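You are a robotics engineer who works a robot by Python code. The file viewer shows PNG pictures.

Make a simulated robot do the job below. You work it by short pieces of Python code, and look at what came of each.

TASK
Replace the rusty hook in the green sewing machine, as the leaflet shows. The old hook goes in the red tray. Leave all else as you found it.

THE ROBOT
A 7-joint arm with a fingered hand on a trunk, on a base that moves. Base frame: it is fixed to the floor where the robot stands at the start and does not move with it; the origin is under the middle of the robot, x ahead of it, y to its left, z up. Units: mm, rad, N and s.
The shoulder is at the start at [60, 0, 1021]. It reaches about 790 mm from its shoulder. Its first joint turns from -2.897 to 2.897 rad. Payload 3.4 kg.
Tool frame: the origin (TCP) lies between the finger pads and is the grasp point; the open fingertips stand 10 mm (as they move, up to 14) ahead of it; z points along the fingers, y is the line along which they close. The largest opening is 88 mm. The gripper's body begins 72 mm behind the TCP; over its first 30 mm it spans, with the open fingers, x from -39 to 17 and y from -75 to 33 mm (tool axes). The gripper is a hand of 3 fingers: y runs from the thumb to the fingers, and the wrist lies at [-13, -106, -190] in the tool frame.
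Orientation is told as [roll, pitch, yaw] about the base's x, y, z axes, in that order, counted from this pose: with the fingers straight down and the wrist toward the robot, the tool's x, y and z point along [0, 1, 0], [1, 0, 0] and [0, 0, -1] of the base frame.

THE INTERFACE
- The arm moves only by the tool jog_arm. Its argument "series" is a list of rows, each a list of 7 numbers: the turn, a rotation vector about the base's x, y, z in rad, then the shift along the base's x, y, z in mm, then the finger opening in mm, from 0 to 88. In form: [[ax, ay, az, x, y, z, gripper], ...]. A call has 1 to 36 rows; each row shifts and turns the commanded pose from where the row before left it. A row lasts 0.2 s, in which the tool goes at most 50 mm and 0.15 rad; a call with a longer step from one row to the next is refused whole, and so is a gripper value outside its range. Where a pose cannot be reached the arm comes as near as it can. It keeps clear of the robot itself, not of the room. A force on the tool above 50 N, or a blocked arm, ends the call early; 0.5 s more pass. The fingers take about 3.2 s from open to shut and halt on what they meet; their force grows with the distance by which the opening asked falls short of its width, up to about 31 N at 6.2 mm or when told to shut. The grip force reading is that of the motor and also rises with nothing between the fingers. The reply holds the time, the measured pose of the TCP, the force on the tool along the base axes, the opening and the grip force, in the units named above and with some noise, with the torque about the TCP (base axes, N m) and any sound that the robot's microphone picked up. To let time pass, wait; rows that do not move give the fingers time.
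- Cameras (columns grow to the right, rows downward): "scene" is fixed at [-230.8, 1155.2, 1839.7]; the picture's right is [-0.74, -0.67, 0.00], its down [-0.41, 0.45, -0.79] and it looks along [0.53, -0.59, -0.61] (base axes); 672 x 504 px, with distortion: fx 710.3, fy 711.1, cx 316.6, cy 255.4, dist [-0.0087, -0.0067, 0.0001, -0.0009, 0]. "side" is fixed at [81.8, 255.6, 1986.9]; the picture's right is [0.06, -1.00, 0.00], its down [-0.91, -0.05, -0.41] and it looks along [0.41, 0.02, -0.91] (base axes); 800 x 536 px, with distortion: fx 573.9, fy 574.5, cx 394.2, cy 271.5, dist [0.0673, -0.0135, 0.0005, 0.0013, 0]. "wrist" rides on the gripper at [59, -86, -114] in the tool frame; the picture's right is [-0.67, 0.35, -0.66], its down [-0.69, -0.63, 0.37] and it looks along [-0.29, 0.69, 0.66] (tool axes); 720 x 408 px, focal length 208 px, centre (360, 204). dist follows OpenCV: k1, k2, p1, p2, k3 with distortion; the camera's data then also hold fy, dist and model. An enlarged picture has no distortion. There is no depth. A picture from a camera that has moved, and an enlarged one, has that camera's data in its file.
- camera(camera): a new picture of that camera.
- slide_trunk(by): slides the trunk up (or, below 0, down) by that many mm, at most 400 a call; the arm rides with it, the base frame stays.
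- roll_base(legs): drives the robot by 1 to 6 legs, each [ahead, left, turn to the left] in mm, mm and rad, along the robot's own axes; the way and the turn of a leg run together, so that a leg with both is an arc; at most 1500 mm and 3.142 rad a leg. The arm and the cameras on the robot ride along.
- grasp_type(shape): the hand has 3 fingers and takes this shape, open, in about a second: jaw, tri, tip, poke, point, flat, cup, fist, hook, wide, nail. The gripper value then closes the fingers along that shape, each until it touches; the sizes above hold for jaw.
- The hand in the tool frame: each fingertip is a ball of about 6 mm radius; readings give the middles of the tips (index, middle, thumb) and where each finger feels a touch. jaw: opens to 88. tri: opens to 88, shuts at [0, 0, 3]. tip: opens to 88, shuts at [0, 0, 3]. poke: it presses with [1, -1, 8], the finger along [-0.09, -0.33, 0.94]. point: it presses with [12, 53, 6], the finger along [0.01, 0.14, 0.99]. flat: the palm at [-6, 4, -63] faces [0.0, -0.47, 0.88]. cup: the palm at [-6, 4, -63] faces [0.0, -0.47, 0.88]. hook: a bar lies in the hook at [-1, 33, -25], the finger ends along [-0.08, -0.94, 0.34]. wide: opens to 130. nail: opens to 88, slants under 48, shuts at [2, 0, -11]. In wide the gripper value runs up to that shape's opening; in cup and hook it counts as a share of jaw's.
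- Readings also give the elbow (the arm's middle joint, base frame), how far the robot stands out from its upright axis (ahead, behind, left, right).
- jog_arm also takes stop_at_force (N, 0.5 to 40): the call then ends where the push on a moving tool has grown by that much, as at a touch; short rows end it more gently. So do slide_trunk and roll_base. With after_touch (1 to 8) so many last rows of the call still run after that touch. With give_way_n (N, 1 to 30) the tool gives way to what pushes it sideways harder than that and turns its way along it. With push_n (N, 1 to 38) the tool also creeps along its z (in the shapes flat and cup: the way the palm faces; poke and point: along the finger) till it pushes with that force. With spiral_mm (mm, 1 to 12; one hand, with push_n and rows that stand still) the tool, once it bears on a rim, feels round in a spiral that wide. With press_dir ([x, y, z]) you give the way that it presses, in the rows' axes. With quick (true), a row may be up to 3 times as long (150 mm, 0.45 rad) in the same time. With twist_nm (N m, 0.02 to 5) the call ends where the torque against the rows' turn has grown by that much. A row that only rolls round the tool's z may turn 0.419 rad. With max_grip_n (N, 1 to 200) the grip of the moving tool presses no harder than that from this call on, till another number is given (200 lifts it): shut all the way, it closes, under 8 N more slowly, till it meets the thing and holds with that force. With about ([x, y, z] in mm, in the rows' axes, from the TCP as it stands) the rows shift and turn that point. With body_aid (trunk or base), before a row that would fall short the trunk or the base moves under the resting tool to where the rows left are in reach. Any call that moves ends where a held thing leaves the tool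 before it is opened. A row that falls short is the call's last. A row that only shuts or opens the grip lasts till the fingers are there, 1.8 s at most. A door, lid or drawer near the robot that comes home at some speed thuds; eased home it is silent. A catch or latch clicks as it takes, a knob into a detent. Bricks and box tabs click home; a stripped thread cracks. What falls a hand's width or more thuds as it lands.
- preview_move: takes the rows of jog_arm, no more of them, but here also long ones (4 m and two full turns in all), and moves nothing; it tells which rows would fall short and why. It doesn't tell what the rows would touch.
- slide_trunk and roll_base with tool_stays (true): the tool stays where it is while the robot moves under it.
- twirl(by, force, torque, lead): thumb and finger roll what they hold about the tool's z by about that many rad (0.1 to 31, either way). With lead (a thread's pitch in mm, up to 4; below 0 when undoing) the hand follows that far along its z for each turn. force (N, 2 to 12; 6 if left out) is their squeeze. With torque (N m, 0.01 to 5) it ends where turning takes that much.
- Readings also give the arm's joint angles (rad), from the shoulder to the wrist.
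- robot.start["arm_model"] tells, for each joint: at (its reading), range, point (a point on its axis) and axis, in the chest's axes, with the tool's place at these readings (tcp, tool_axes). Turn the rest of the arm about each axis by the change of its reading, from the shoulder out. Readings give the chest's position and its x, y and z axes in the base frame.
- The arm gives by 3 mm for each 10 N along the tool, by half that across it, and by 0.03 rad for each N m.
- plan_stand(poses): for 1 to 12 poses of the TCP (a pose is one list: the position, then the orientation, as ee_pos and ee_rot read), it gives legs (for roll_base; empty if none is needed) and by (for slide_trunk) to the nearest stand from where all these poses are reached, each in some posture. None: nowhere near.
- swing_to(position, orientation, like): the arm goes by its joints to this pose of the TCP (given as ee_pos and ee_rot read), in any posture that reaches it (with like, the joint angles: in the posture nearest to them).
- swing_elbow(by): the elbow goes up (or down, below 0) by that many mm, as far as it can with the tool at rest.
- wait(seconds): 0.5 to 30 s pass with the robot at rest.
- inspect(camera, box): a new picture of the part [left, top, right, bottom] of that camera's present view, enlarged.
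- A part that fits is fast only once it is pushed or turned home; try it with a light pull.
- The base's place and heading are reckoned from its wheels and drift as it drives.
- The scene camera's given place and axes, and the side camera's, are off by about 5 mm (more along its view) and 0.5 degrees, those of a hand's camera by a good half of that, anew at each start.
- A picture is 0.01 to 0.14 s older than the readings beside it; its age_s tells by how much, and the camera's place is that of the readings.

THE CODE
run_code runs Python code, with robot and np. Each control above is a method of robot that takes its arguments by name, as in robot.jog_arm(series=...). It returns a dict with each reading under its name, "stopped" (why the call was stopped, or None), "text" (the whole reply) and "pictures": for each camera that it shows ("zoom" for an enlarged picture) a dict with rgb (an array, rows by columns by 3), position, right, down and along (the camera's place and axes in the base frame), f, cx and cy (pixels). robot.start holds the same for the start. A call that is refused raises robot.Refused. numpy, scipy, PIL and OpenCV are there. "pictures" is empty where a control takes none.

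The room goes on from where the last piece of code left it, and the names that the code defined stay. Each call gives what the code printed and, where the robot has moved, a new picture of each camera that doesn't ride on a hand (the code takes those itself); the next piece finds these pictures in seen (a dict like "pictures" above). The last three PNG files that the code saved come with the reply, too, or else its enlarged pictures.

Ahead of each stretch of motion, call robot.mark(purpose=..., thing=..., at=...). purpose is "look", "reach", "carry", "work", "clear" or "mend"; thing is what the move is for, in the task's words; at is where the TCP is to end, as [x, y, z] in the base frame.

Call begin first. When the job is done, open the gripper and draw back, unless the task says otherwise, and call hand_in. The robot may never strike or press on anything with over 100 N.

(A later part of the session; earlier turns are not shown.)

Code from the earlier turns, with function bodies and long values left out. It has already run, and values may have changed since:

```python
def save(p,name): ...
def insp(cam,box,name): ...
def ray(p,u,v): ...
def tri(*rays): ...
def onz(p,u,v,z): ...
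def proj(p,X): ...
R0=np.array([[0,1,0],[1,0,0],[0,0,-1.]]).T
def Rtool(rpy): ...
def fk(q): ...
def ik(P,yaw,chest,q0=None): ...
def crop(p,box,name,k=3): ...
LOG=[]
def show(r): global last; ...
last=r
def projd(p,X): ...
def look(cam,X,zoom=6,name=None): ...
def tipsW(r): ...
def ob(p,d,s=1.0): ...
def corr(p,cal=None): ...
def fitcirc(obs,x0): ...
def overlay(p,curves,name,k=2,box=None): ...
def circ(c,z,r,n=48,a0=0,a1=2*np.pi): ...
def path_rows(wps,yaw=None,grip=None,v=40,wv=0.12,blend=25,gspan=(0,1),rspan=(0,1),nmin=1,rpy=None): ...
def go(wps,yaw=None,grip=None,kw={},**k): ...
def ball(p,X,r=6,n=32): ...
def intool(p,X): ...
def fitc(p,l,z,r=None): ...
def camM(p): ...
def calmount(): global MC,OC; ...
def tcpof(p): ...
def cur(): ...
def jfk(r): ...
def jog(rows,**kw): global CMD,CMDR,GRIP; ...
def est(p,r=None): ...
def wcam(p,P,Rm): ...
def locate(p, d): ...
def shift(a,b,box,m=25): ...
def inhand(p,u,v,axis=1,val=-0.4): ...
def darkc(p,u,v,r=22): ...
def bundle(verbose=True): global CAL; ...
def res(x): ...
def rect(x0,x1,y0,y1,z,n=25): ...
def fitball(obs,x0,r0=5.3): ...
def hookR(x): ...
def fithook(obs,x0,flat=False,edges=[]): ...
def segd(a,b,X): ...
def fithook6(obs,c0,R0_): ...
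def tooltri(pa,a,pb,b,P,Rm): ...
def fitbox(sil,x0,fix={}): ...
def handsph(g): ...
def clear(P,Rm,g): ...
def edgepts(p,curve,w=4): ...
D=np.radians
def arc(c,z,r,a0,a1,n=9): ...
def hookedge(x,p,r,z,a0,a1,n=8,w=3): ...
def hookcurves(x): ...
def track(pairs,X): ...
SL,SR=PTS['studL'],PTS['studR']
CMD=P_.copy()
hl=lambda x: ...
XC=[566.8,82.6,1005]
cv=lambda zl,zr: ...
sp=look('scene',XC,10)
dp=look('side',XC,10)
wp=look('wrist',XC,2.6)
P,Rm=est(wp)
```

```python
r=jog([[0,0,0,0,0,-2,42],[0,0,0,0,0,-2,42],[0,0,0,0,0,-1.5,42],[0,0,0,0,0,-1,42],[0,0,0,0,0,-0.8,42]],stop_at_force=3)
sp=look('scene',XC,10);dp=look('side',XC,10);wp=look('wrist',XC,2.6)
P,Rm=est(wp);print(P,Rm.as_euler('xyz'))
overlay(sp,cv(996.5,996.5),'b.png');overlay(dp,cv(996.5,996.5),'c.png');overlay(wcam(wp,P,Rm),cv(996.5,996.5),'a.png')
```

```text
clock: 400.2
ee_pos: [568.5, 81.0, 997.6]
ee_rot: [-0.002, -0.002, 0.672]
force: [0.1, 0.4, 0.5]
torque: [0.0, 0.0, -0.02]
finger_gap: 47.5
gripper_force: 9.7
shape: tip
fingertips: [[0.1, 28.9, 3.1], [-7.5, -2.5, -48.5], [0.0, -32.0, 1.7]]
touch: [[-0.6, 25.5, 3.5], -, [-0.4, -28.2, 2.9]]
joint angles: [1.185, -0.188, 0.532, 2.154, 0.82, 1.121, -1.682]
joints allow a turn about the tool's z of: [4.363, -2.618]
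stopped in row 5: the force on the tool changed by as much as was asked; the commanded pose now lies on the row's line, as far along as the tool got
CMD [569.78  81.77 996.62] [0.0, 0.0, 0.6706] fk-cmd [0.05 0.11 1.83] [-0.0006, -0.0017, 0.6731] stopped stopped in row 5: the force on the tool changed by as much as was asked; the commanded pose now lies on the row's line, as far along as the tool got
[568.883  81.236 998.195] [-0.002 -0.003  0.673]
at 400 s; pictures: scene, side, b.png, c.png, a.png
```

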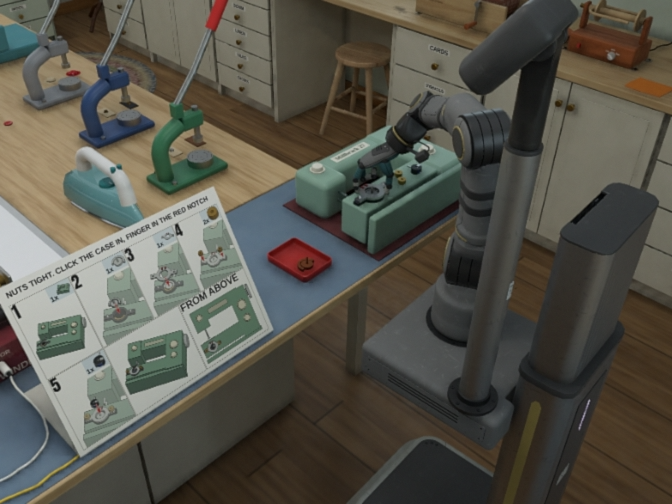

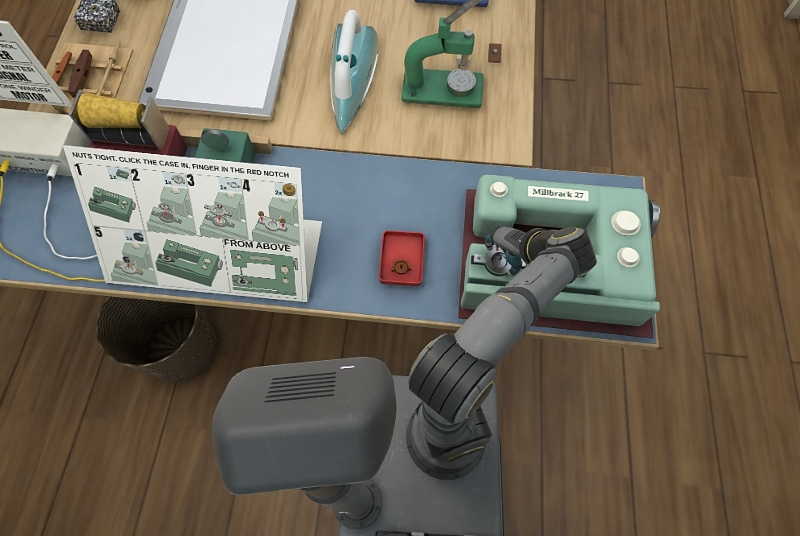

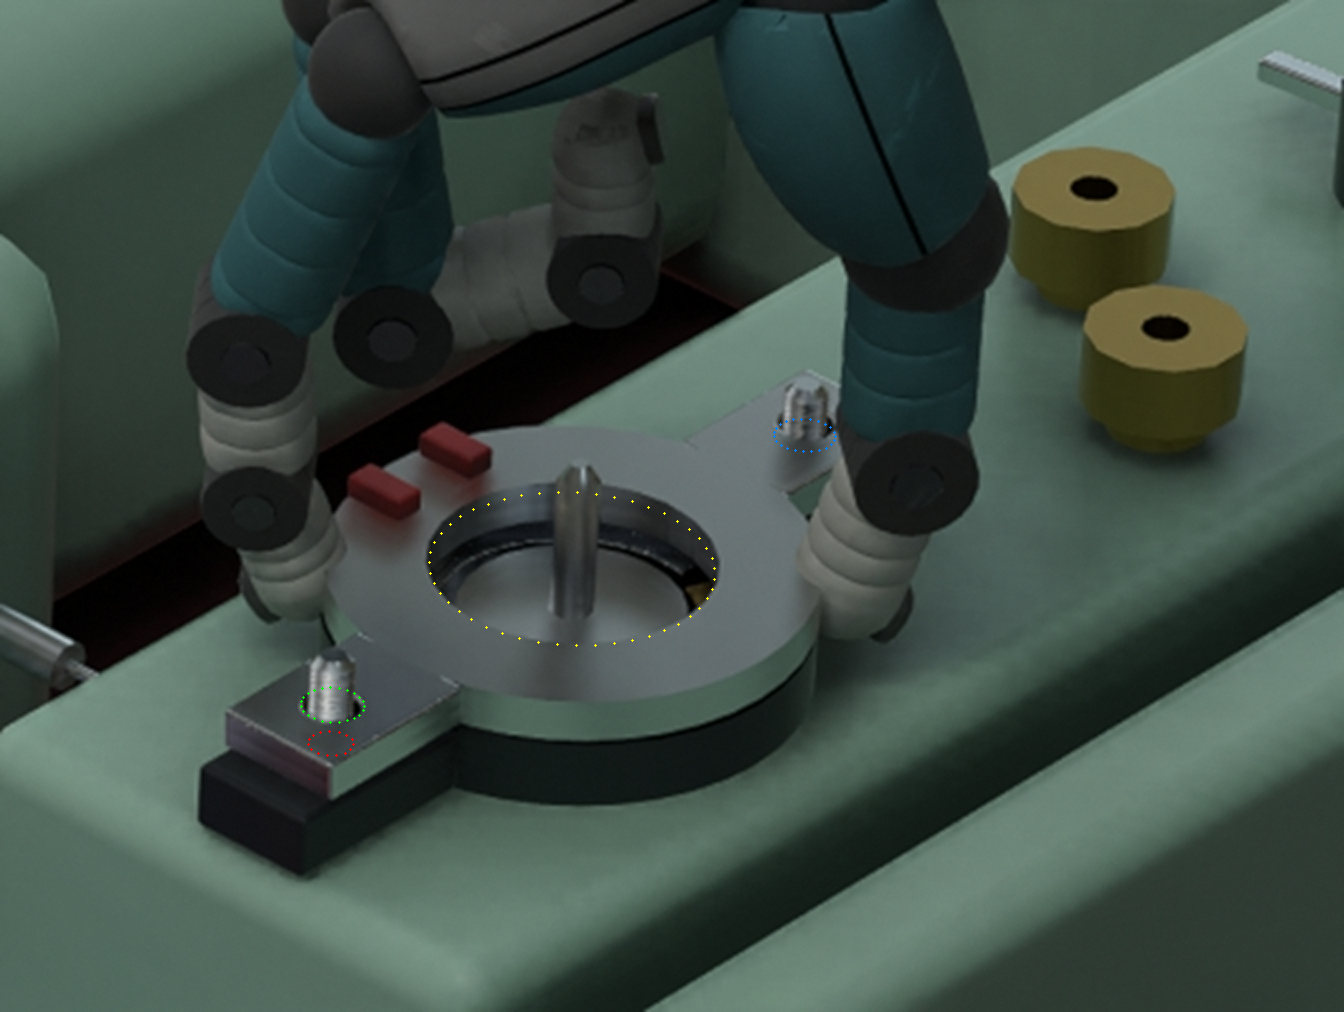

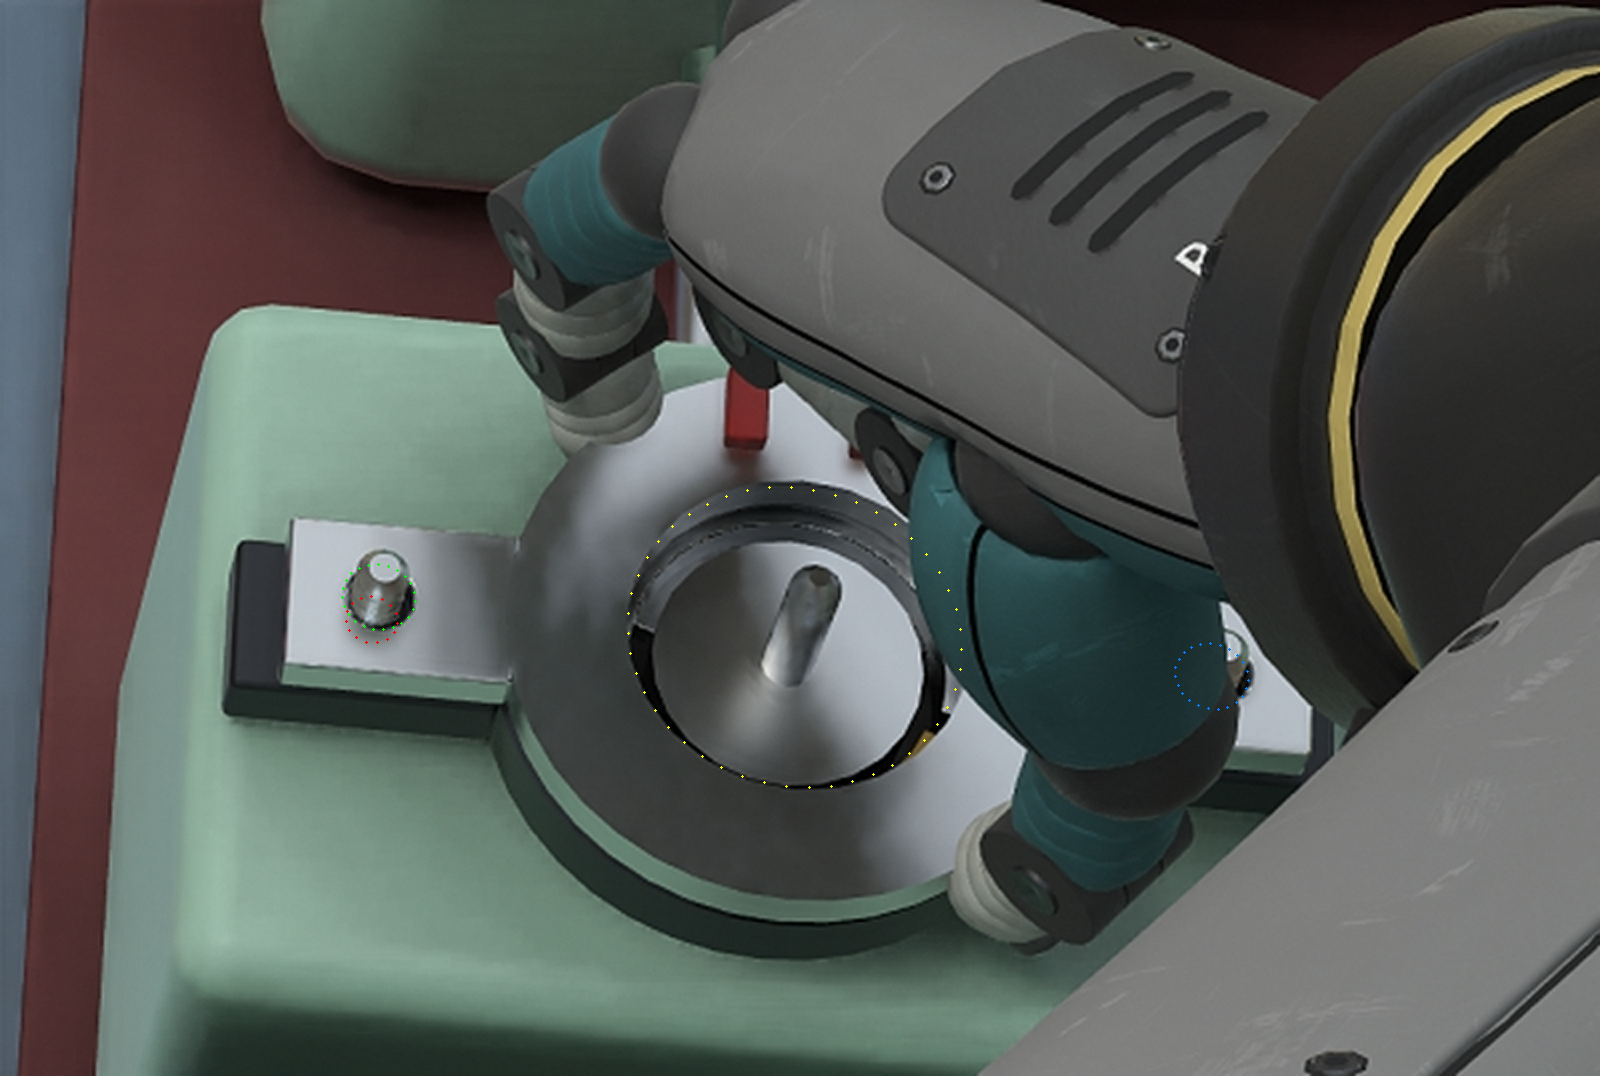

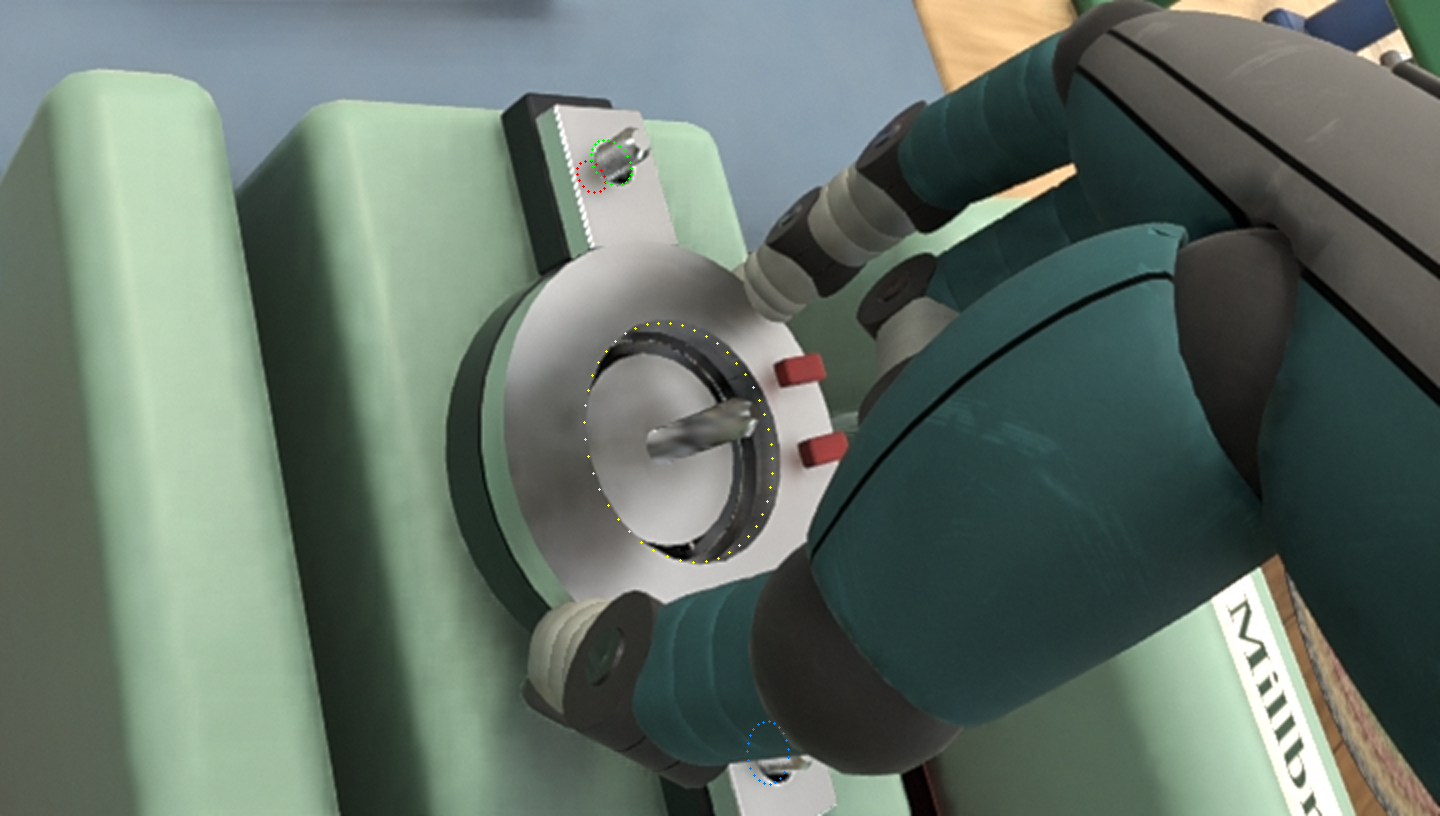

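```python
CMD[2]=997.4
spc=corr(sp)
for uv in ((1165,328),(1094,188)):
    c_=darkc(sp,uv[0]/2,uv[1]/2,15);print(c_,onz(spc,*c_,996.7))
for i,L in enumerate(LOG[:48]):
    print(i,L['clock'],L['ee_pos'],round(np.degrees(L['ee_rot'][2]),1),'gap',L['finger_gap'],'gf',L['gripper_force'],'F',L['force'],'T',L['torque'][2],'cmd',np.round(L.get('cmd',[0]),1).tolist(),L.get("joints allow a turn about the tool's z of"),(L['stopped'] or '')[:150])
```

```text
(582.51, 163.82) [548.412  -4.049 996.7  ]
(546.54, 93.67) [573.366 -23.599 996.7  ]
0 3.0 [554.2, -36.5, 1110.8] 0.4 gap 87.9 gf 0.0 F [-0.3, -1.2, 0.6] T 0.0 cmd [0] None 
1 5.8 [566.4, 82.5, 1039.8] 59.9 gap 35.8 gf 0.1 F [0.5, 0.7, 0.7] T -0.03 cmd [0] [4.014, -1.571] 
2 8.2 [566.9, 81.7, 1006.8] 55.0 gap 36.0 gf 0.1 F [0.2, 0.6, 0.9] T 0.02 cmd [0] [4.538, -1.92] 
3 9.7 [568.1, 81.5, 1006.5] 55.0 gap 23.1 gf 15.6 F [1.5, -1.3, 0.8] T -0.02 cmd [566.5, 82.3, 1006.8] [4.538, -1.92] 
4 12.9 [568.1, 82.6, 1035.1] 55.1 gap 19.7 gf 16.1 F [0.0, 0.2, -1.1] T 0.0 cmd [566.5, 82.3, 1034.8] [4.014, -1.745] 
5 15.6 [555.1, -69.8, 998.0] 55.1 gap 19.6 gf 16.3 F [0.0, -0.7, 2.8] T 0.02 cmd [555.0, -68.0, 998.3] [4.538, -1.396] 
6 17.7 [555.3, -69.2, 998.7] 55.1 gap 32.1 gf 0.0 F [0.1, -0.8, 0.2] T -0.01 cmd [555.0, -68.0, 998.3] [4.538, -1.396] 
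7 19.7 [563.5, 42.3, 1022.5] 50.2 gap 32.1 gf 0.0 F [-0.3, -0.1, 0.0] T 0.03 cmd [564.8, 42.7, 1023.0] [4.363, -1.745] 
8 20.9 [565.7, 44.5, 1009.0] 50.0 gap 27.7 gf 0.0 F [-0.4, -0.2, 0.8] T 0.0 cmd [564.8, 42.6, 1008.3] [4.538, -1.745] 
9 21.7 [565.1, 42.9, 1009.2] 50.0 gap 24.5 gf 0.1 F [0.1, 0.2, 0.1] T 0.0 cmd [564.9, 43.2, 1008.5] [4.538, -1.745] 
10 51.8 [564.6, 41.7, 1009.3] 49.4 gap 23.1 gf 0.1 F [0.6, 0.7, -1.0] T -0.04 cmd [0] None 
11 105.9 [564.4, 43.5, 1016.6] 129.4 gap 11.1 gf 8.5 F [-0.1, -0.3, -0.6] T 0.02 cmd [0] None it has come off its thread and is still held
12 110.7 [573.2, -22.8, 998.5] 50.2 gap 12.7 gf 7.7 F [0.0, -0.3, 0.4] T 0.0 cmd [573.0, -21.0, 997.2] [4.363, -1.571] 
13 112.1 [573.7, -22.1, 994.8] 50.2 gap 12.7 gf 7.4 F [0.7, -0.3, 0.5] T 0.01 cmd [573.0, -21.0, 994.8] [4.363, -1.571] 
14 113.8 [574.1, -21.5, 995.4] 50.2 gap 27.1 gf 0.1 F [0.2, -0.7, -0.3] T 0.03 cmd [573.8, -22.2, 995.6] [4.363, -1.571] 
15 115.9 [568.7, 124.7, 1022.6] 50.1 gap 27.1 gf 0.1 F [-0.2, -0.3, 0.8] T -0.04 cmd [569.0, 122.9, 1021.0] [1.222, -1.92] 
16 116.8 [568.8, 121.7, 1008.2] 64.5 gap 21.8 gf 0.2 F [-0.6, 0.7, 0.6] T -0.02 cmd [569.2, 122.8, 1008.0] [1.571, -1.745] 
17 117.4 [569.8, 123.8, 1009.2] 64.4 gap 21.7 gf 0.0 F [0.2, -0.9, 0.8] T 0.02 cmd [569.2, 123.1, 1009.2] [1.571, -1.745] 
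18 179.0 [569.3, 123.1, 1010.1] 144.2 gap 16.8 gf 0.1 F [-0.1, -0.3, -1.0] T 0.02 cmd [0] None 
19 247.3 [570.6, 120.5, 1012.7] 144.5 gap 17.5 gf 0.1 F [-0.7, 0.1, 1.0] T -0.02 cmd [0] None 
20 248.3 [570.6, 120.6, 1012.6] 144.5 gap 26.3 gf 0.2 F [-0.2, 0.8, -1.2] T 0.01 cmd [571.0, 121.2, 1013.0] [2.793, -0.349] 
21 253.3 [568.1, 122.7, 1011.5] 10.3 gap 26.5 gf 0.1 F [1.1, 0.7, 0.1] T 0.01 cmd [569.0, 122.8, 1010.6] [0.349, -2.618] 
22 254.8 [567.9, 123.7, 1009.6] 10.3 gap 9.8 gf 8.3 F [1.8, -0.4, 0.9] T 0.0 cmd [568.9, 122.6, 1010.4] [0.349, -2.618] 
23 259.2 [568.2, 122.7, 1011.2] 120.4 gap 9.8 gf 8.2 F [-0.2, 0.9, -0.4] T 0.0 cmd [568.9, 122.6, 1010.9] [2.443, -0.698] 
24 260.8 [569.0, 122.7, 1017.1] 120.4 gap 9.8 gf 7.9 F [0.4, 0.5, 1.5] T 0.01 cmd [568.9, 122.6, 1017.9] [2.443, -0.698] 
25 265.0 [549.1, -3.3, 995.6] 49.8 gap 9.8 gf 7.9 F [0.2, -0.4, 0.1] T 0.04 cmd [549.0, -2.0, 995.4] [4.014, -1.571] 
26 266.7 [549.1, -3.3, 995.6] 49.8 gap 27.7 gf 0.1 F [-0.5, -0.2, 0.1] T 0.02 cmd [549.0, -2.0, 995.4] [4.014, -1.571] 
27 269.5 [564.1, 82.8, 1013.8] 35.1 gap 67.8 gf 0.0 F [0.2, -0.6, -0.6] T -0.01 cmd [566.8, 82.9, 1014.0] [4.189, -2.094] 
28 270.6 [568.6, 83.4, 999.1] 35.2 gap 67.8 gf 0.1 F [0.4, -0.5, -0.7] T -0.04 cmd [566.9, 82.7, 998.9] [4.189, -2.094] 
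29 272.0 [568.7, 83.5, 999.0] 35.2 gap 50.2 gf 9.5 F [0.4, 0.6, 0.6] T 0.01 cmd [566.9, 82.7, 998.9] [4.189, -2.094] 
30 274.2 [568.3, 81.8, 1034.7] 35.1 gap 49.9 gf 9.9 F [0.4, -0.8, -1.7] T 0.0 cmd [566.9, 82.7, 1033.9] [3.665, -2.094] 
31 276.9 [732.8, -33.5, 992.5] 3.3 gap 49.9 gf 10.4 F [0.1, -0.2, -0.9] T -0.03 cmd [732.9, -33.7, 993.4] [2.269, -1.047] 
32 278.1 [733.1, -33.2, 991.1] 3.3 gap 49.7 gf 9.9 F [0.4, 0.2, 0.9] T 0.0 cmd [732.9, -33.7, 988.5] [2.269, -1.047] stopped in row 4: the force on the tool changed by as much as was asked; the commanded pose now lies on the row's line, as far along as the tool got
33 280.1 [724.8, -33.7, 991.7] 3.3 gap 49.7 gf 10.1 F [-0.4, 0.2, 5.1] T 0.03 cmd [725.0, -33.6, 988.6] [2.269, -1.222] 
34 283.8 [659.5, 271.6, 911.8] 41.2 gap 49.7 gf 10.2 F [0.3, -0.1, -1.0] T -0.01 cmd [660.0, 270.8, 911.0] [0.175, -2.967] 
35 285.5 [660.4, 270.4, 905.9] 41.2 gap 49.7 gf 10.2 F [-0.6, 0.8, 4.8] T -0.03 cmd [660.0, 270.2, 903.8] [0.175, -2.967] 
36 287.3 [660.6, 269.1, 903.6] 41.3 gap 64.4 gf 0.1 F [0.0, 0.6, 0.4] T 0.0 cmd [660.0, 270.2, 904.8] [0.175, -2.967] 
37 290.2 [565.5, 82.9, 1022.8] 55.1 gap 19.4 gf 0.0 F [-0.2, 0.2, 0.1] T -0.01 cmd [566.3, 83.1, 1023.0] [4.538, -1.745] 
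38 291.3 [566.6, 84.0, 1004.5] 55.1 gap 14.9 gf 0.1 F [-0.7, -0.1, 0.3] T -0.01 cmd [566.6, 83.0, 1005.0] [4.538, -1.745] 
39 293.3 [563.6, 83.8, 1006.1] 55.1 gap 0.0 gf 10.3 F [-5.0, 1.8, 2.0] T -0.01 cmd [566.6, 82.6, 1005.0] [4.538, -1.745] 
40 295.5 [566.0, 83.1, 1030.4] 55.1 gap 0.0 gf 2.9 F [0.3, 0.8, -0.3] T 0.01 cmd [566.6, 82.6, 1031.0] [4.189, -1.745] 
41 299.0 [567.2, 80.9, 1003.6] 55.1 gap 6.4 gf 0.1 F [0.1, 0.6, -0.2] T 0.01 cmd [567.3, 82.5, 1004.5] [4.538, -1.745] 
42 300.6 [567.3, 80.9, 1003.6] 55.1 gap 0.1 gf 3.3 F [1.2, 0.1, 0.1] T 0.0 cmd [567.3, 82.5, 1004.5] [4.538, -1.745] 
43 302.5 [567.3, 82.9, 1024.6] 55.1 gap 0.1 gf 3.2 F [-0.5, -0.2, -0.2] T 0.04 cmd [567.3, 82.5, 1024.5] [4.363, -1.745] 
44 306.6 [589.4, 271.3, 905.2] 55.1 gap 0.1 gf 4.0 F [-0.2, -0.3, 0.5] T 0.03 cmd [590.0, 270.0, 904.0] [0.524, -3.142] 
45 307.5 [589.5, 270.6, 903.9] 55.1 gap 0.1 gf 4.2 F [0.2, 0.1, 0.3] T 0.0 cmd [590.0, 270.0, 902.4] [0.524, -3.142] 
46 309.3 [589.5, 270.6, 903.9] 55.1 gap 16.9 gf 0.1 F [-1.0, 0.0, 1.0] T 0.01 cmd [590.0, 270.0, 902.4] [0.524, -3.142] 
47 313.5 [779.5, 521.2, 923.8] 59.9 gap 16.9 gf 0.1 F [0.9, 0.5, 0.0] T 0.01 cmd [779.0, 521.0, 923.0] [1.396, -0.175]
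at 400 s; pictures: none, as the robot has not moved
```

```python
NA=np.array([548.45,-4.05,996.7]);NB=np.array([573.2,-23.65,996.7])
def tcpfor(c,yaw,z,off=(0.3,-0.5)):
    s,c_=np.sin(D(yaw)),np.cos(D(yaw))
    return np.array([c[0]-(-s*off[0]+c_*off[1]),c[1]-(c_*off[0]+s*off[1]),z])
robot.mark(purpose="clear",thing="ring",at=[569,81,1028])
r=jog([[0,0,0,0,0,0,62]])
T=tcpfor(NA,80,1010)
robot.mark(purpose="reach",thing="left nut",at=[float(T[0]),float(T[1]),995.6])
r=go([[569.3,81.5,1031],[T[0],T[1]+8,1027],T+[0,0.7,0]],80,28,v=22,blend=14,gspan=(0.35,1),rspan=(0.2,0.95))
sp=look('scene',[560,40,1000],8,'b.png');wp=look('wrist',NA,2.6,'a.png');dp=look('side',XC,10,'c.png')
P,Rm=est(wp);print(P,Rm.as_euler('xyz'),T)
```

```text
clock: 401.7
ee_pos: [568.5, 80.8, 997.2]
ee_rot: [-0.002, -0.002, 0.672]
force: [0.1, -0.5, -0.5]
mean force: [0.15, 0.26, 0.54]
torque: [-0.01, 0.04, 0.03]
finger_gap: 62.0
gripper_force: 0.1
shape: tip
fingertips: [[-0.6, 36.5, 2.9], [-6.9, -3.1, -41.0], [-0.2, -38.0, 2.3]]
joint angles: [1.185, -0.188, 0.534, 2.154, 0.82, 1.119, -1.682]
joints allow a turn about the tool's z of: [4.363, -2.618]
CMD [569.78  81.77 997.4 ] [0.0, 0.0, 0.6706] fk-cmd [0.45 0.28 0.91] [-0.002, -0.0012, 0.6738] stopped None
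clock: 404.3
ee_pos: [548.6, -3.9, 1010.2]
ee_rot: [-0.002, -0.002, 1.398]
force: [0.0, 0.1, -0.6]
torque: [0.0, 0.0, 0.02]
finger_gap: 24.7
gripper_force: 0.0
shape: tip
fingertips: [[-0.6, 20.3, 3.8], [-8.5, -3.9, -39.6], [0.4, -19.6, 3.3]]
joint angles: [1.168, 0.262, 0.457, 1.655, 0.435, 1.599, -2.162]
joints allow a turn about the tool's z of: [4.887, -1.396]
CMD [ 548.83   -2.91 1010.  ] [0.0, 0.0, 1.3963] fk-cmd [ 0.27 -0.03  0.78] [-0.0004, -0.0015, 1.3981] stopped None
[ 548.526   -3.608 1010.001] [-0.001 -0.002  1.399] [ 548.832   -3.61  1010.   ]
at 404 s; pictures: scene, side, b.png, a.png, c.png
```

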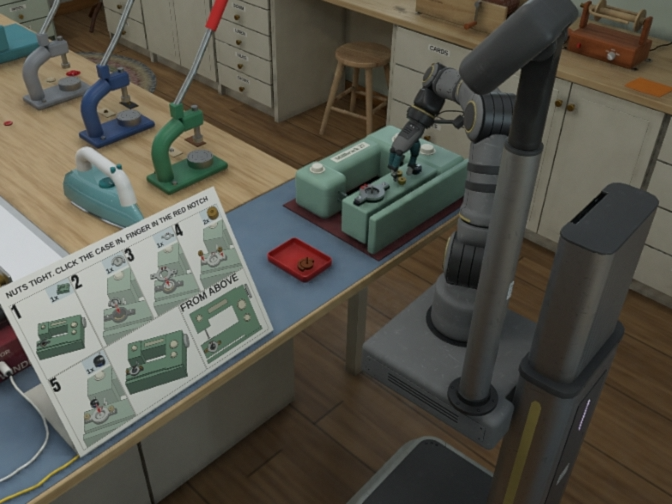

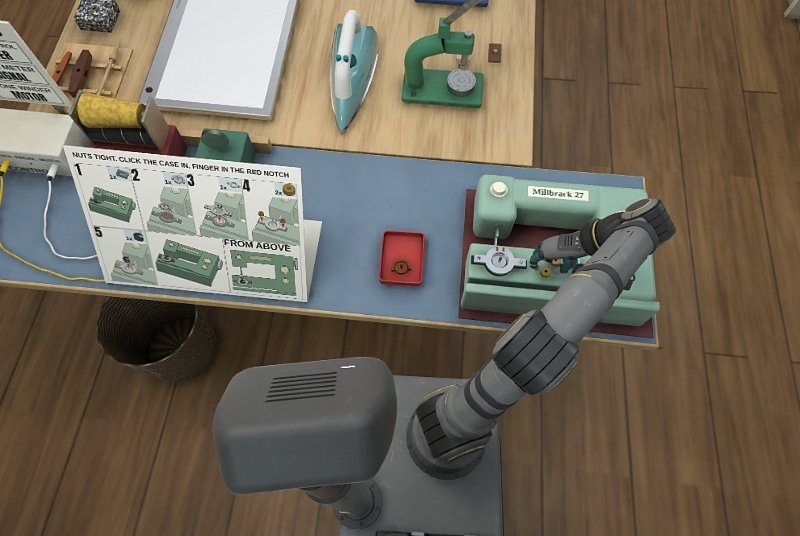

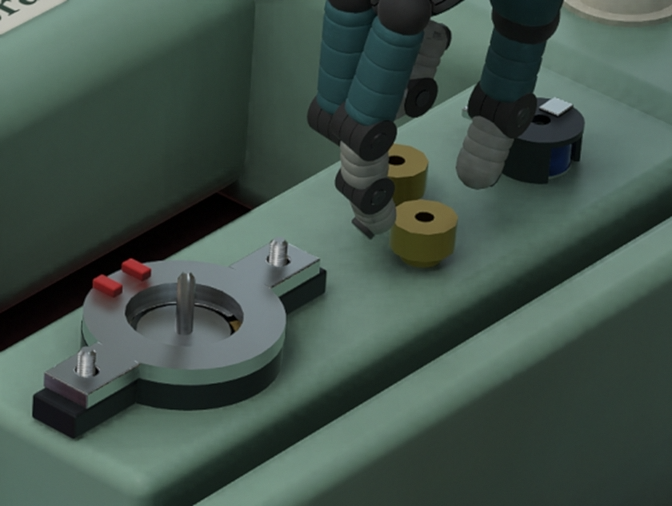

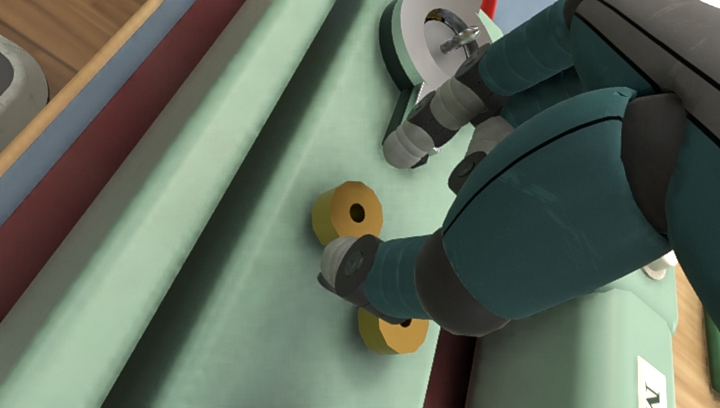

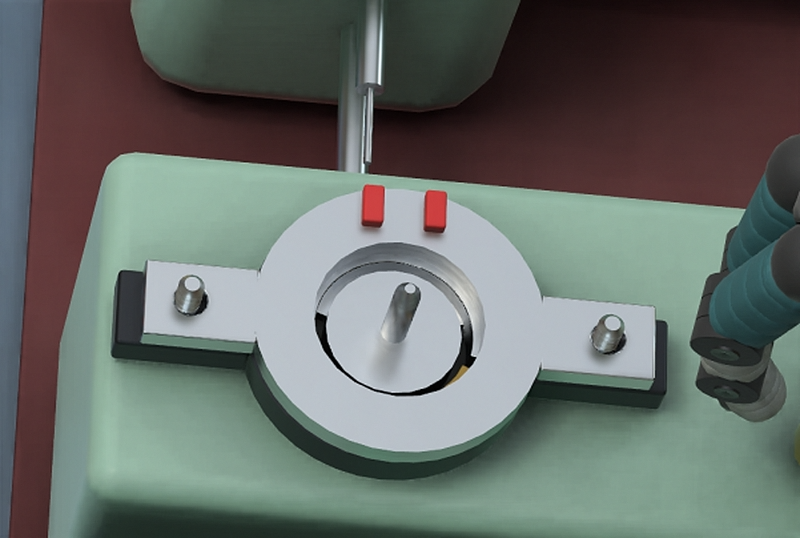

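```python
RINGSEAT=dp
wpc=corr(wcam(wp,P,Rm));c_=darkc(wp,357,213,18);print(c_,onz(wpc,*c_,996.7))
dn_=look('side',NA,14);sn_=look('scene',NA,14)
uv=proj(corr(dn_),NA);c2=darkc(dn_,*uv,28);uv=proj(corr(sn_),NA);c3=darkc(sn_,*uv,24)
print(tri(ray(corr(dn_),*c2),ray(corr(sn_),*c3)),tri(ray(corr(dn_),*c2),ray(corr(sn_),*c3),ray(wpc,*c_)))
gon=lambda c,z,a:circ(c,z,9.5,13,D(a+15),D(a+375))
overlay(dn_,[gon(NA,996.7,80),gon(NB,996.7,80)],'c.png');overlay(sn_,[gon(NA,996.7,80),gon(NB,996.7,80)],'b.png')
wz_=look('wrist',NA,6);overlay(wcam(wz_,P,Rm) if False else wz_,[gon(NA,996.7,80)],'a.png')
```

```text
(356.96, 212.51) [548.292  -4.697 996.7  ]
(array([548.283,  -4.19 , 996.671]), [0.14359738023727683, 0.14359738023726026]) (array([548.471,  -4.418, 996.382]), [0.20235582196815774, 0.18131039393808118, 0.09160914640387113])
at 404 s; pictures: c.png, b.png, a.png
```

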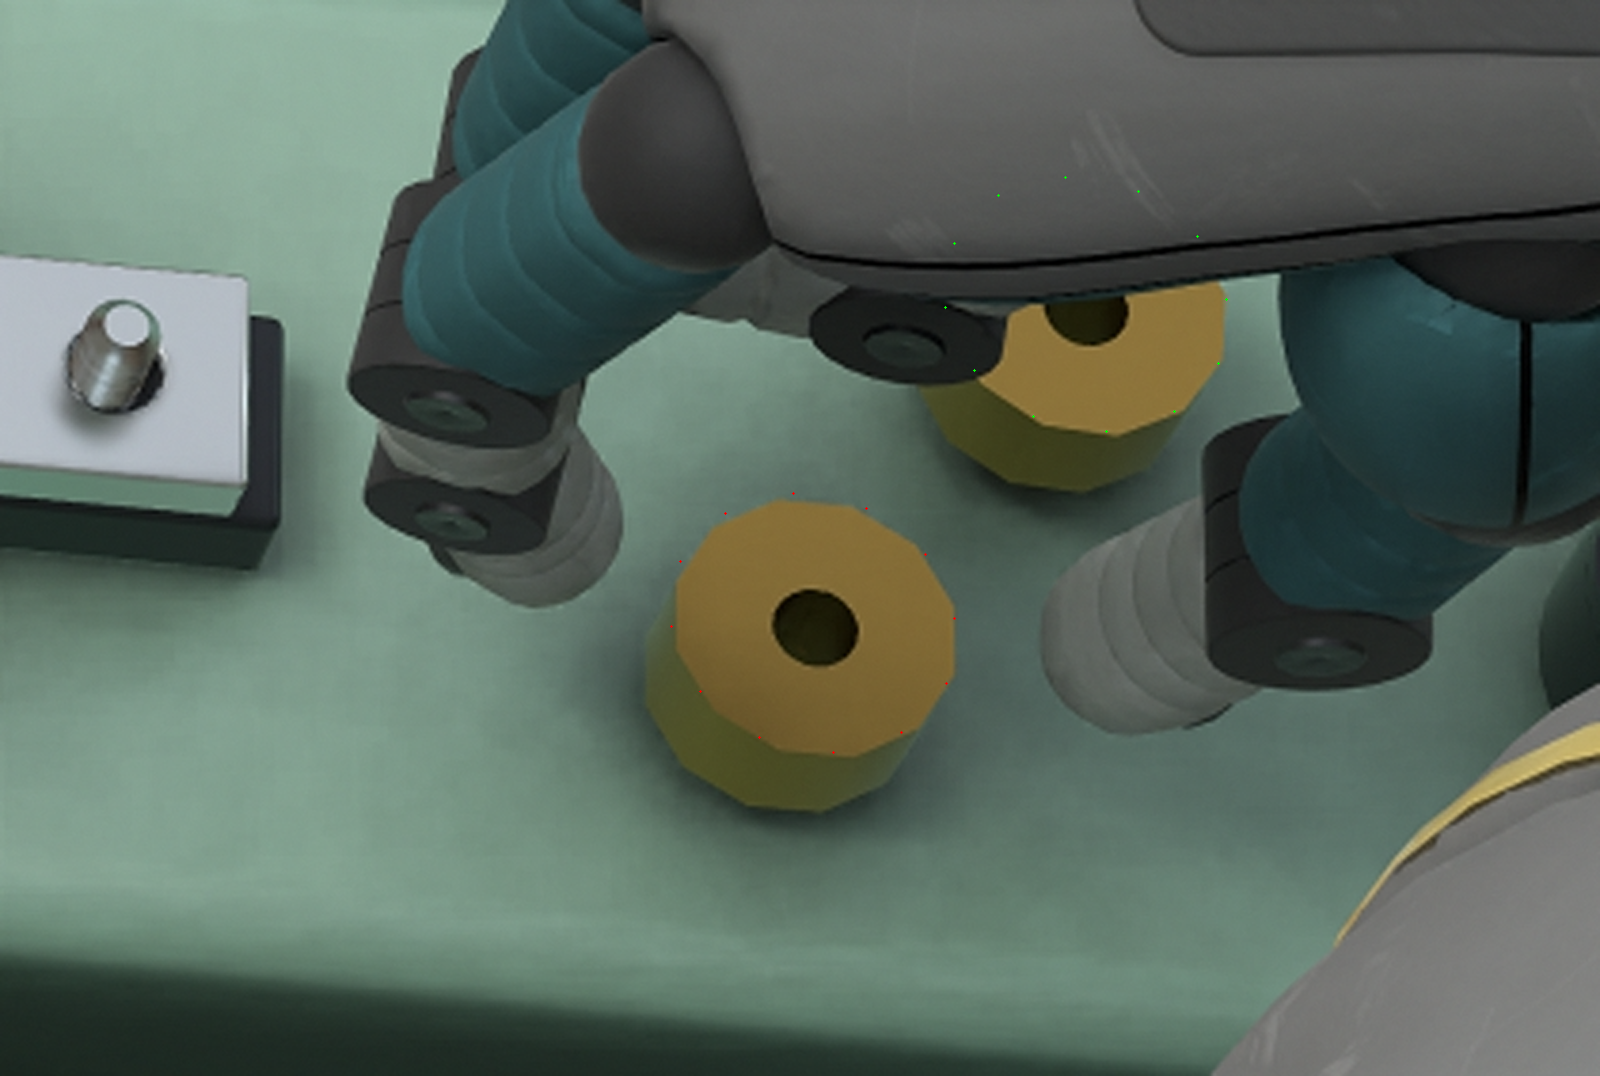

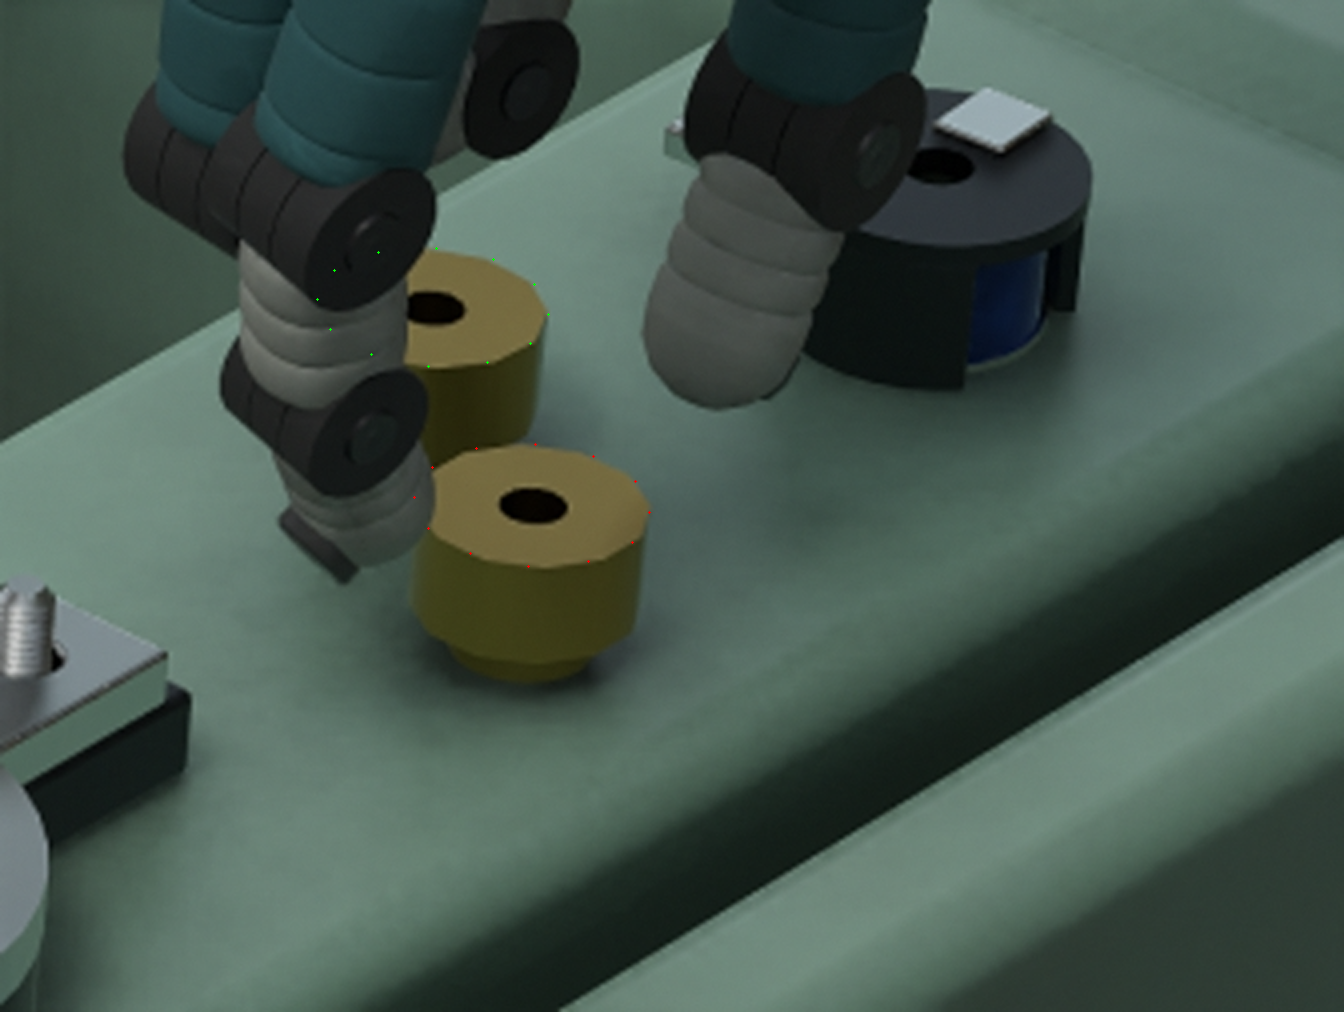

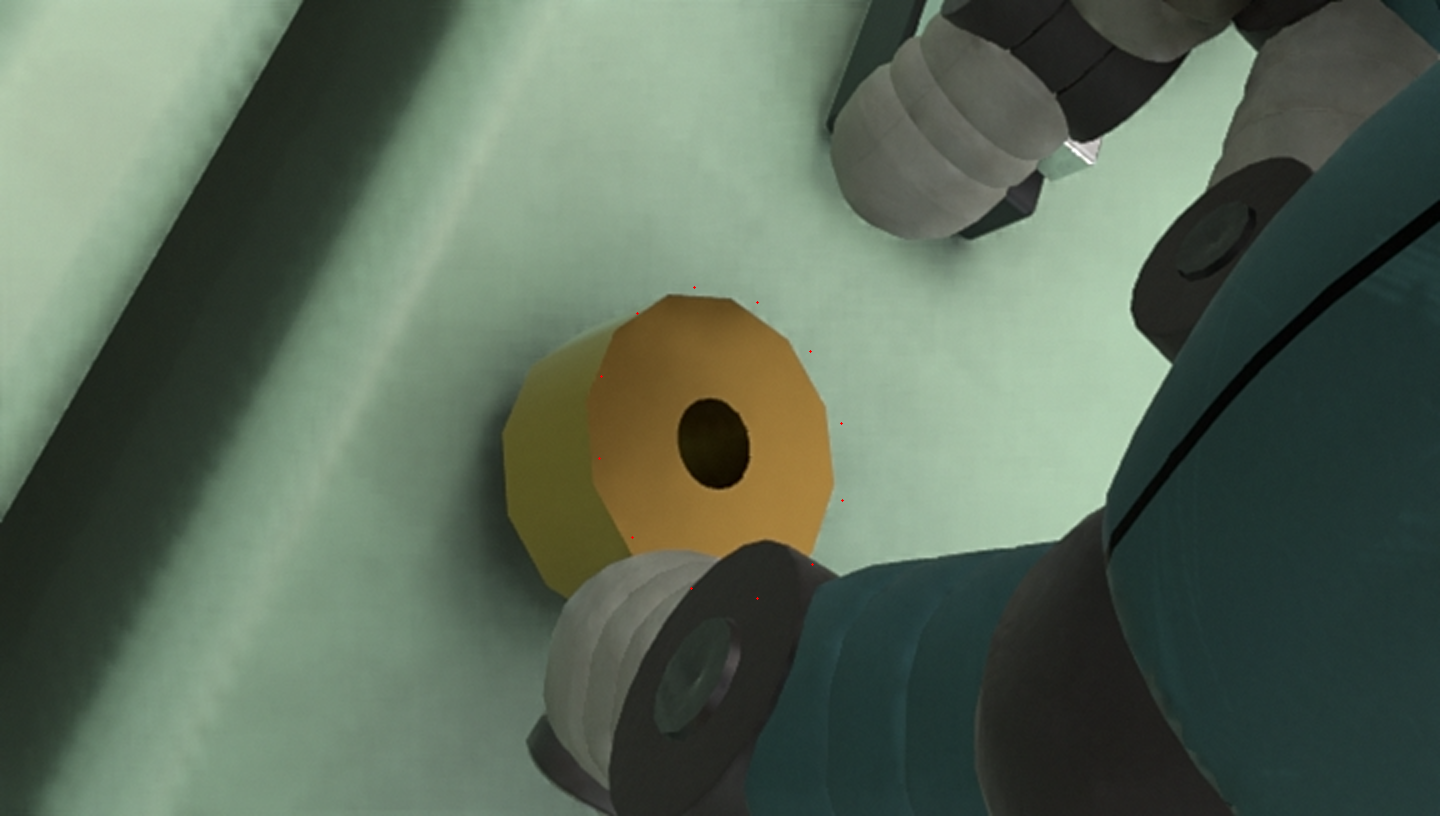

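```python
r=go([CMD+[0,-0.3,995.8-CMD[2]]],87,v=6,kw=dict(stop_at_force=4))
if not r['stopped']:
    r=jog([[0,0,0,0,0,0,5]],max_grip_n=8)
wp=look('wrist',NA,6,'a.png');P,Rm=est(wp);print(P,Rm.as_euler('xyz'))
dn2=look('side',NA,14,'c.png');sn2=look('scene',NA,14,'b.png')
```

```text
clock: 405.5
ee_pos: [548.2, -5.1, 996.1]
ee_rot: [-0.004, -0.004, 1.516]
force: [-0.6, 0.5, 0.9]
torque: [-0.02, 0.0, 0.02]
finger_gap: 24.7
gripper_force: 0.1
shape: tip
fingertips: [[-0.6, 20.3, 3.8], [-8.5, -3.9, -39.6], [0.4, -19.6, 3.3]]
joint angles: [1.148, 0.316, 0.468, 1.635, 0.38, 1.614, -2.241]
joints allow a turn about the tool's z of: [5.061, -1.396]
CMD [548.83  -3.21 995.8 ] [0.0, 0.0, 1.5184] fk-cmd [ 0.73 -0.76  1.34] [-0.0029, -0.0029, 1.5143] stopped None
clock: 406.9
ee_pos: [548.2, -5.1, 996.0]
ee_rot: [-0.006, -0.002, 1.514]
force: [-0.8, -0.1, -0.5]
mean force: [-0.02, -0.09, 0.11]
torque: [0.0, 0.01, 0.02]
finger_gap: 13.0
gripper_force: 8.4
shape: tip
fingertips: [[0.1, 10.7, 3.3], [-6.3, -3.3, -44.9], [-1.0, -13.7, 1.6]]
touch: [[-0.2, 7.3, 3.1], -, [0.1, -10.1, 2.5]]
joint angles: [1.148, 0.316, 0.468, 1.635, 0.38, 1.613, -2.241]
joints allow a turn about the tool's z of: [5.061, -1.396]
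CMD [548.83  -3.21 995.8 ] [0.0, 0.0, 1.5184] fk-cmd [ 0.89 -0.88  1.27] [-0.0036, -0.0022, 1.5139] stopped None
[548.487  -4.52  996.116] [-0.005 -0.002  1.514]
at 407 s; pictures: scene, side, a.png, c.png, b.png
```

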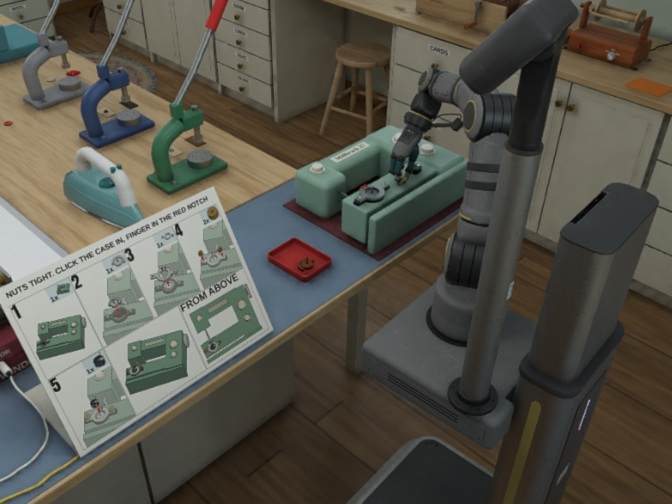

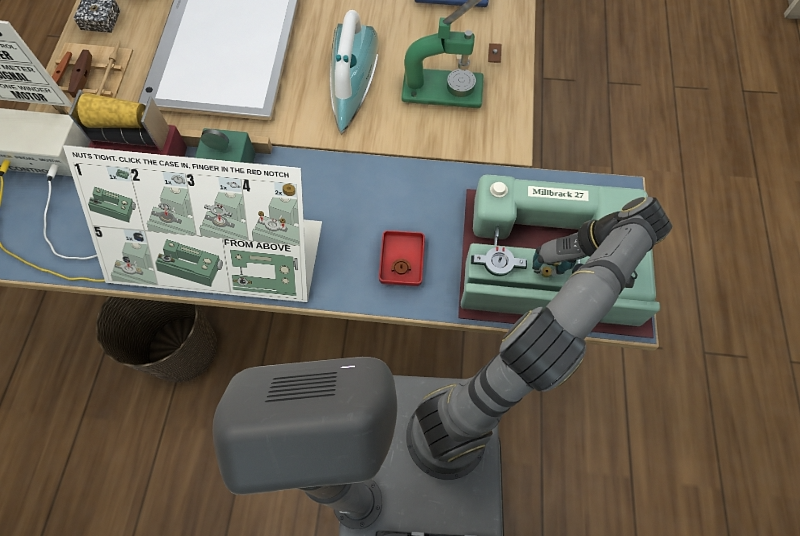

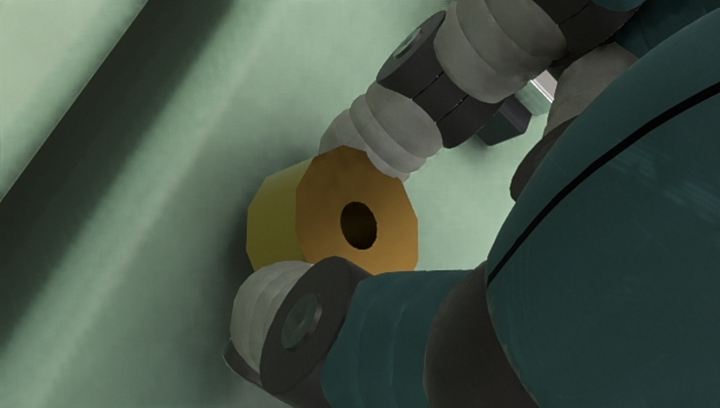

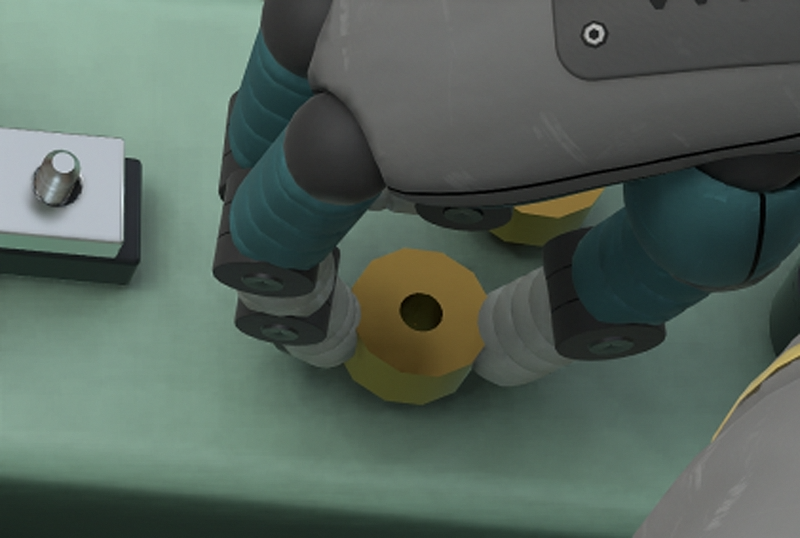

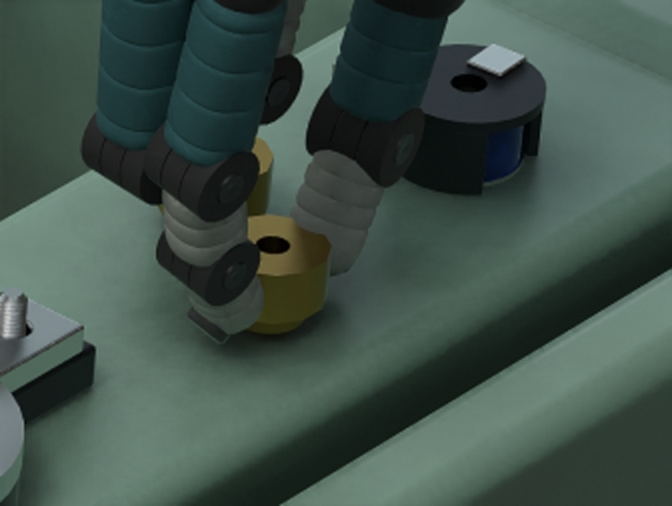

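```python
def nutpos(guess,cams=('side','scene'),pics=None,zoom=14):
    rs=[];out={}
    for c in cams:
        p=pics[c] if pics else look(c,guess,zoom if c!='wrist' else 6)
        out[c]=p;q=corr(p if c!='wrist' else wcam(p,*est(p)))
        uv=darkc(p,*proj(q,guess),{'side':36,'scene':28,'wrist':36}[c]);rs.append(ray(q,*uv));print(c,uv)
    return tri(*rs),out
(n_,e_),_=nutpos(NA,pics={'side':dn2,'scene':sn2});print(n_,e_)
(n_,e_),_=nutpos(NA,('side','scene','wrist'),pics={'side':dn2,'scene':sn2,'wrist':wp});print(n_,e_)
offA=(Rm.as_matrix()@R0).T@(n_-P);print('in tool',offA)
wNutA=wp
T=tcpfor(SL,135,1019.5,offA[:2]);print(T)
robot.mark(purpose="carry",thing="left nut",at=[float(T[0]),float(T[1]),1011.5])
r=go([[549,-3,1032],[T[0],T[1]-6,1033],T+[0.3,0.5,0]],135,v=25,blend=16,rspan=(0.15,0.95))
NG=np.array([SL[0],SL[1],1020])
wp=look('wrist',NG-[0,0,8],5,'a.png');P,Rm=est(wp);print(P,Rm.as_euler('xyz'),P+Rm.as_matrix()@R0@offA)
dp=look('side',NG-[0,0,8],14,'c.png');sp=look('scene',NG-[0,0,8],14,'b.png')
```

```text
side (420.74, 311.76)
scene (258.35, 255.25)
[550.668  -6.609 993.751] [0.7736858644364538, 0.7736858644362653]
side (420.74, 311.76)
scene (258.35, 255.25)
wrist (358.23, 224.95)
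[549.479  -5.259 995.487] [1.181208420765081, 0.9883228548633001, 0.532103729904825]
in tool [-1.029 -0.682  0.634]
[ 567.742  121.947 1019.5  ]
clock: 409.7
ee_pos: [567.6, 122.2, 1019.4]
ee_rot: [0.0, 0.001, 2.358]
force: [-0.7, 0.2, -0.2]
torque: [0.0, -0.01, 0.01]
finger_gap: 12.0
gripper_force: 8.2
shape: tip
fingertips: [[0.1, 10.7, 3.3], [-6.3, -1.3, -48.4], [0.6, -13.9, 2.5]]
touch: [[-0.2, 7.9, 3.1], -, [1.1, -10.0, 2.7]]
joint angles: [0.883, 0.351, 0.742, 1.571, 0.159, 1.824, -2.463]
joints allow a turn about the tool's z of: [5.76, -0.873]
CMD [ 568.04  122.45 1019.5 ] [0.0, 0.0, 2.3562] fk-cmd [0.24 0.28 1.36] [0.0002, -0.0006, 2.3593] stopped None
[ 567.012  121.903 1019.891] [0.   0.   2.36] [ 568.221  122.152 1019.257]
at 410 s; pictures: scene, side, a.png, c.png, b.png
```

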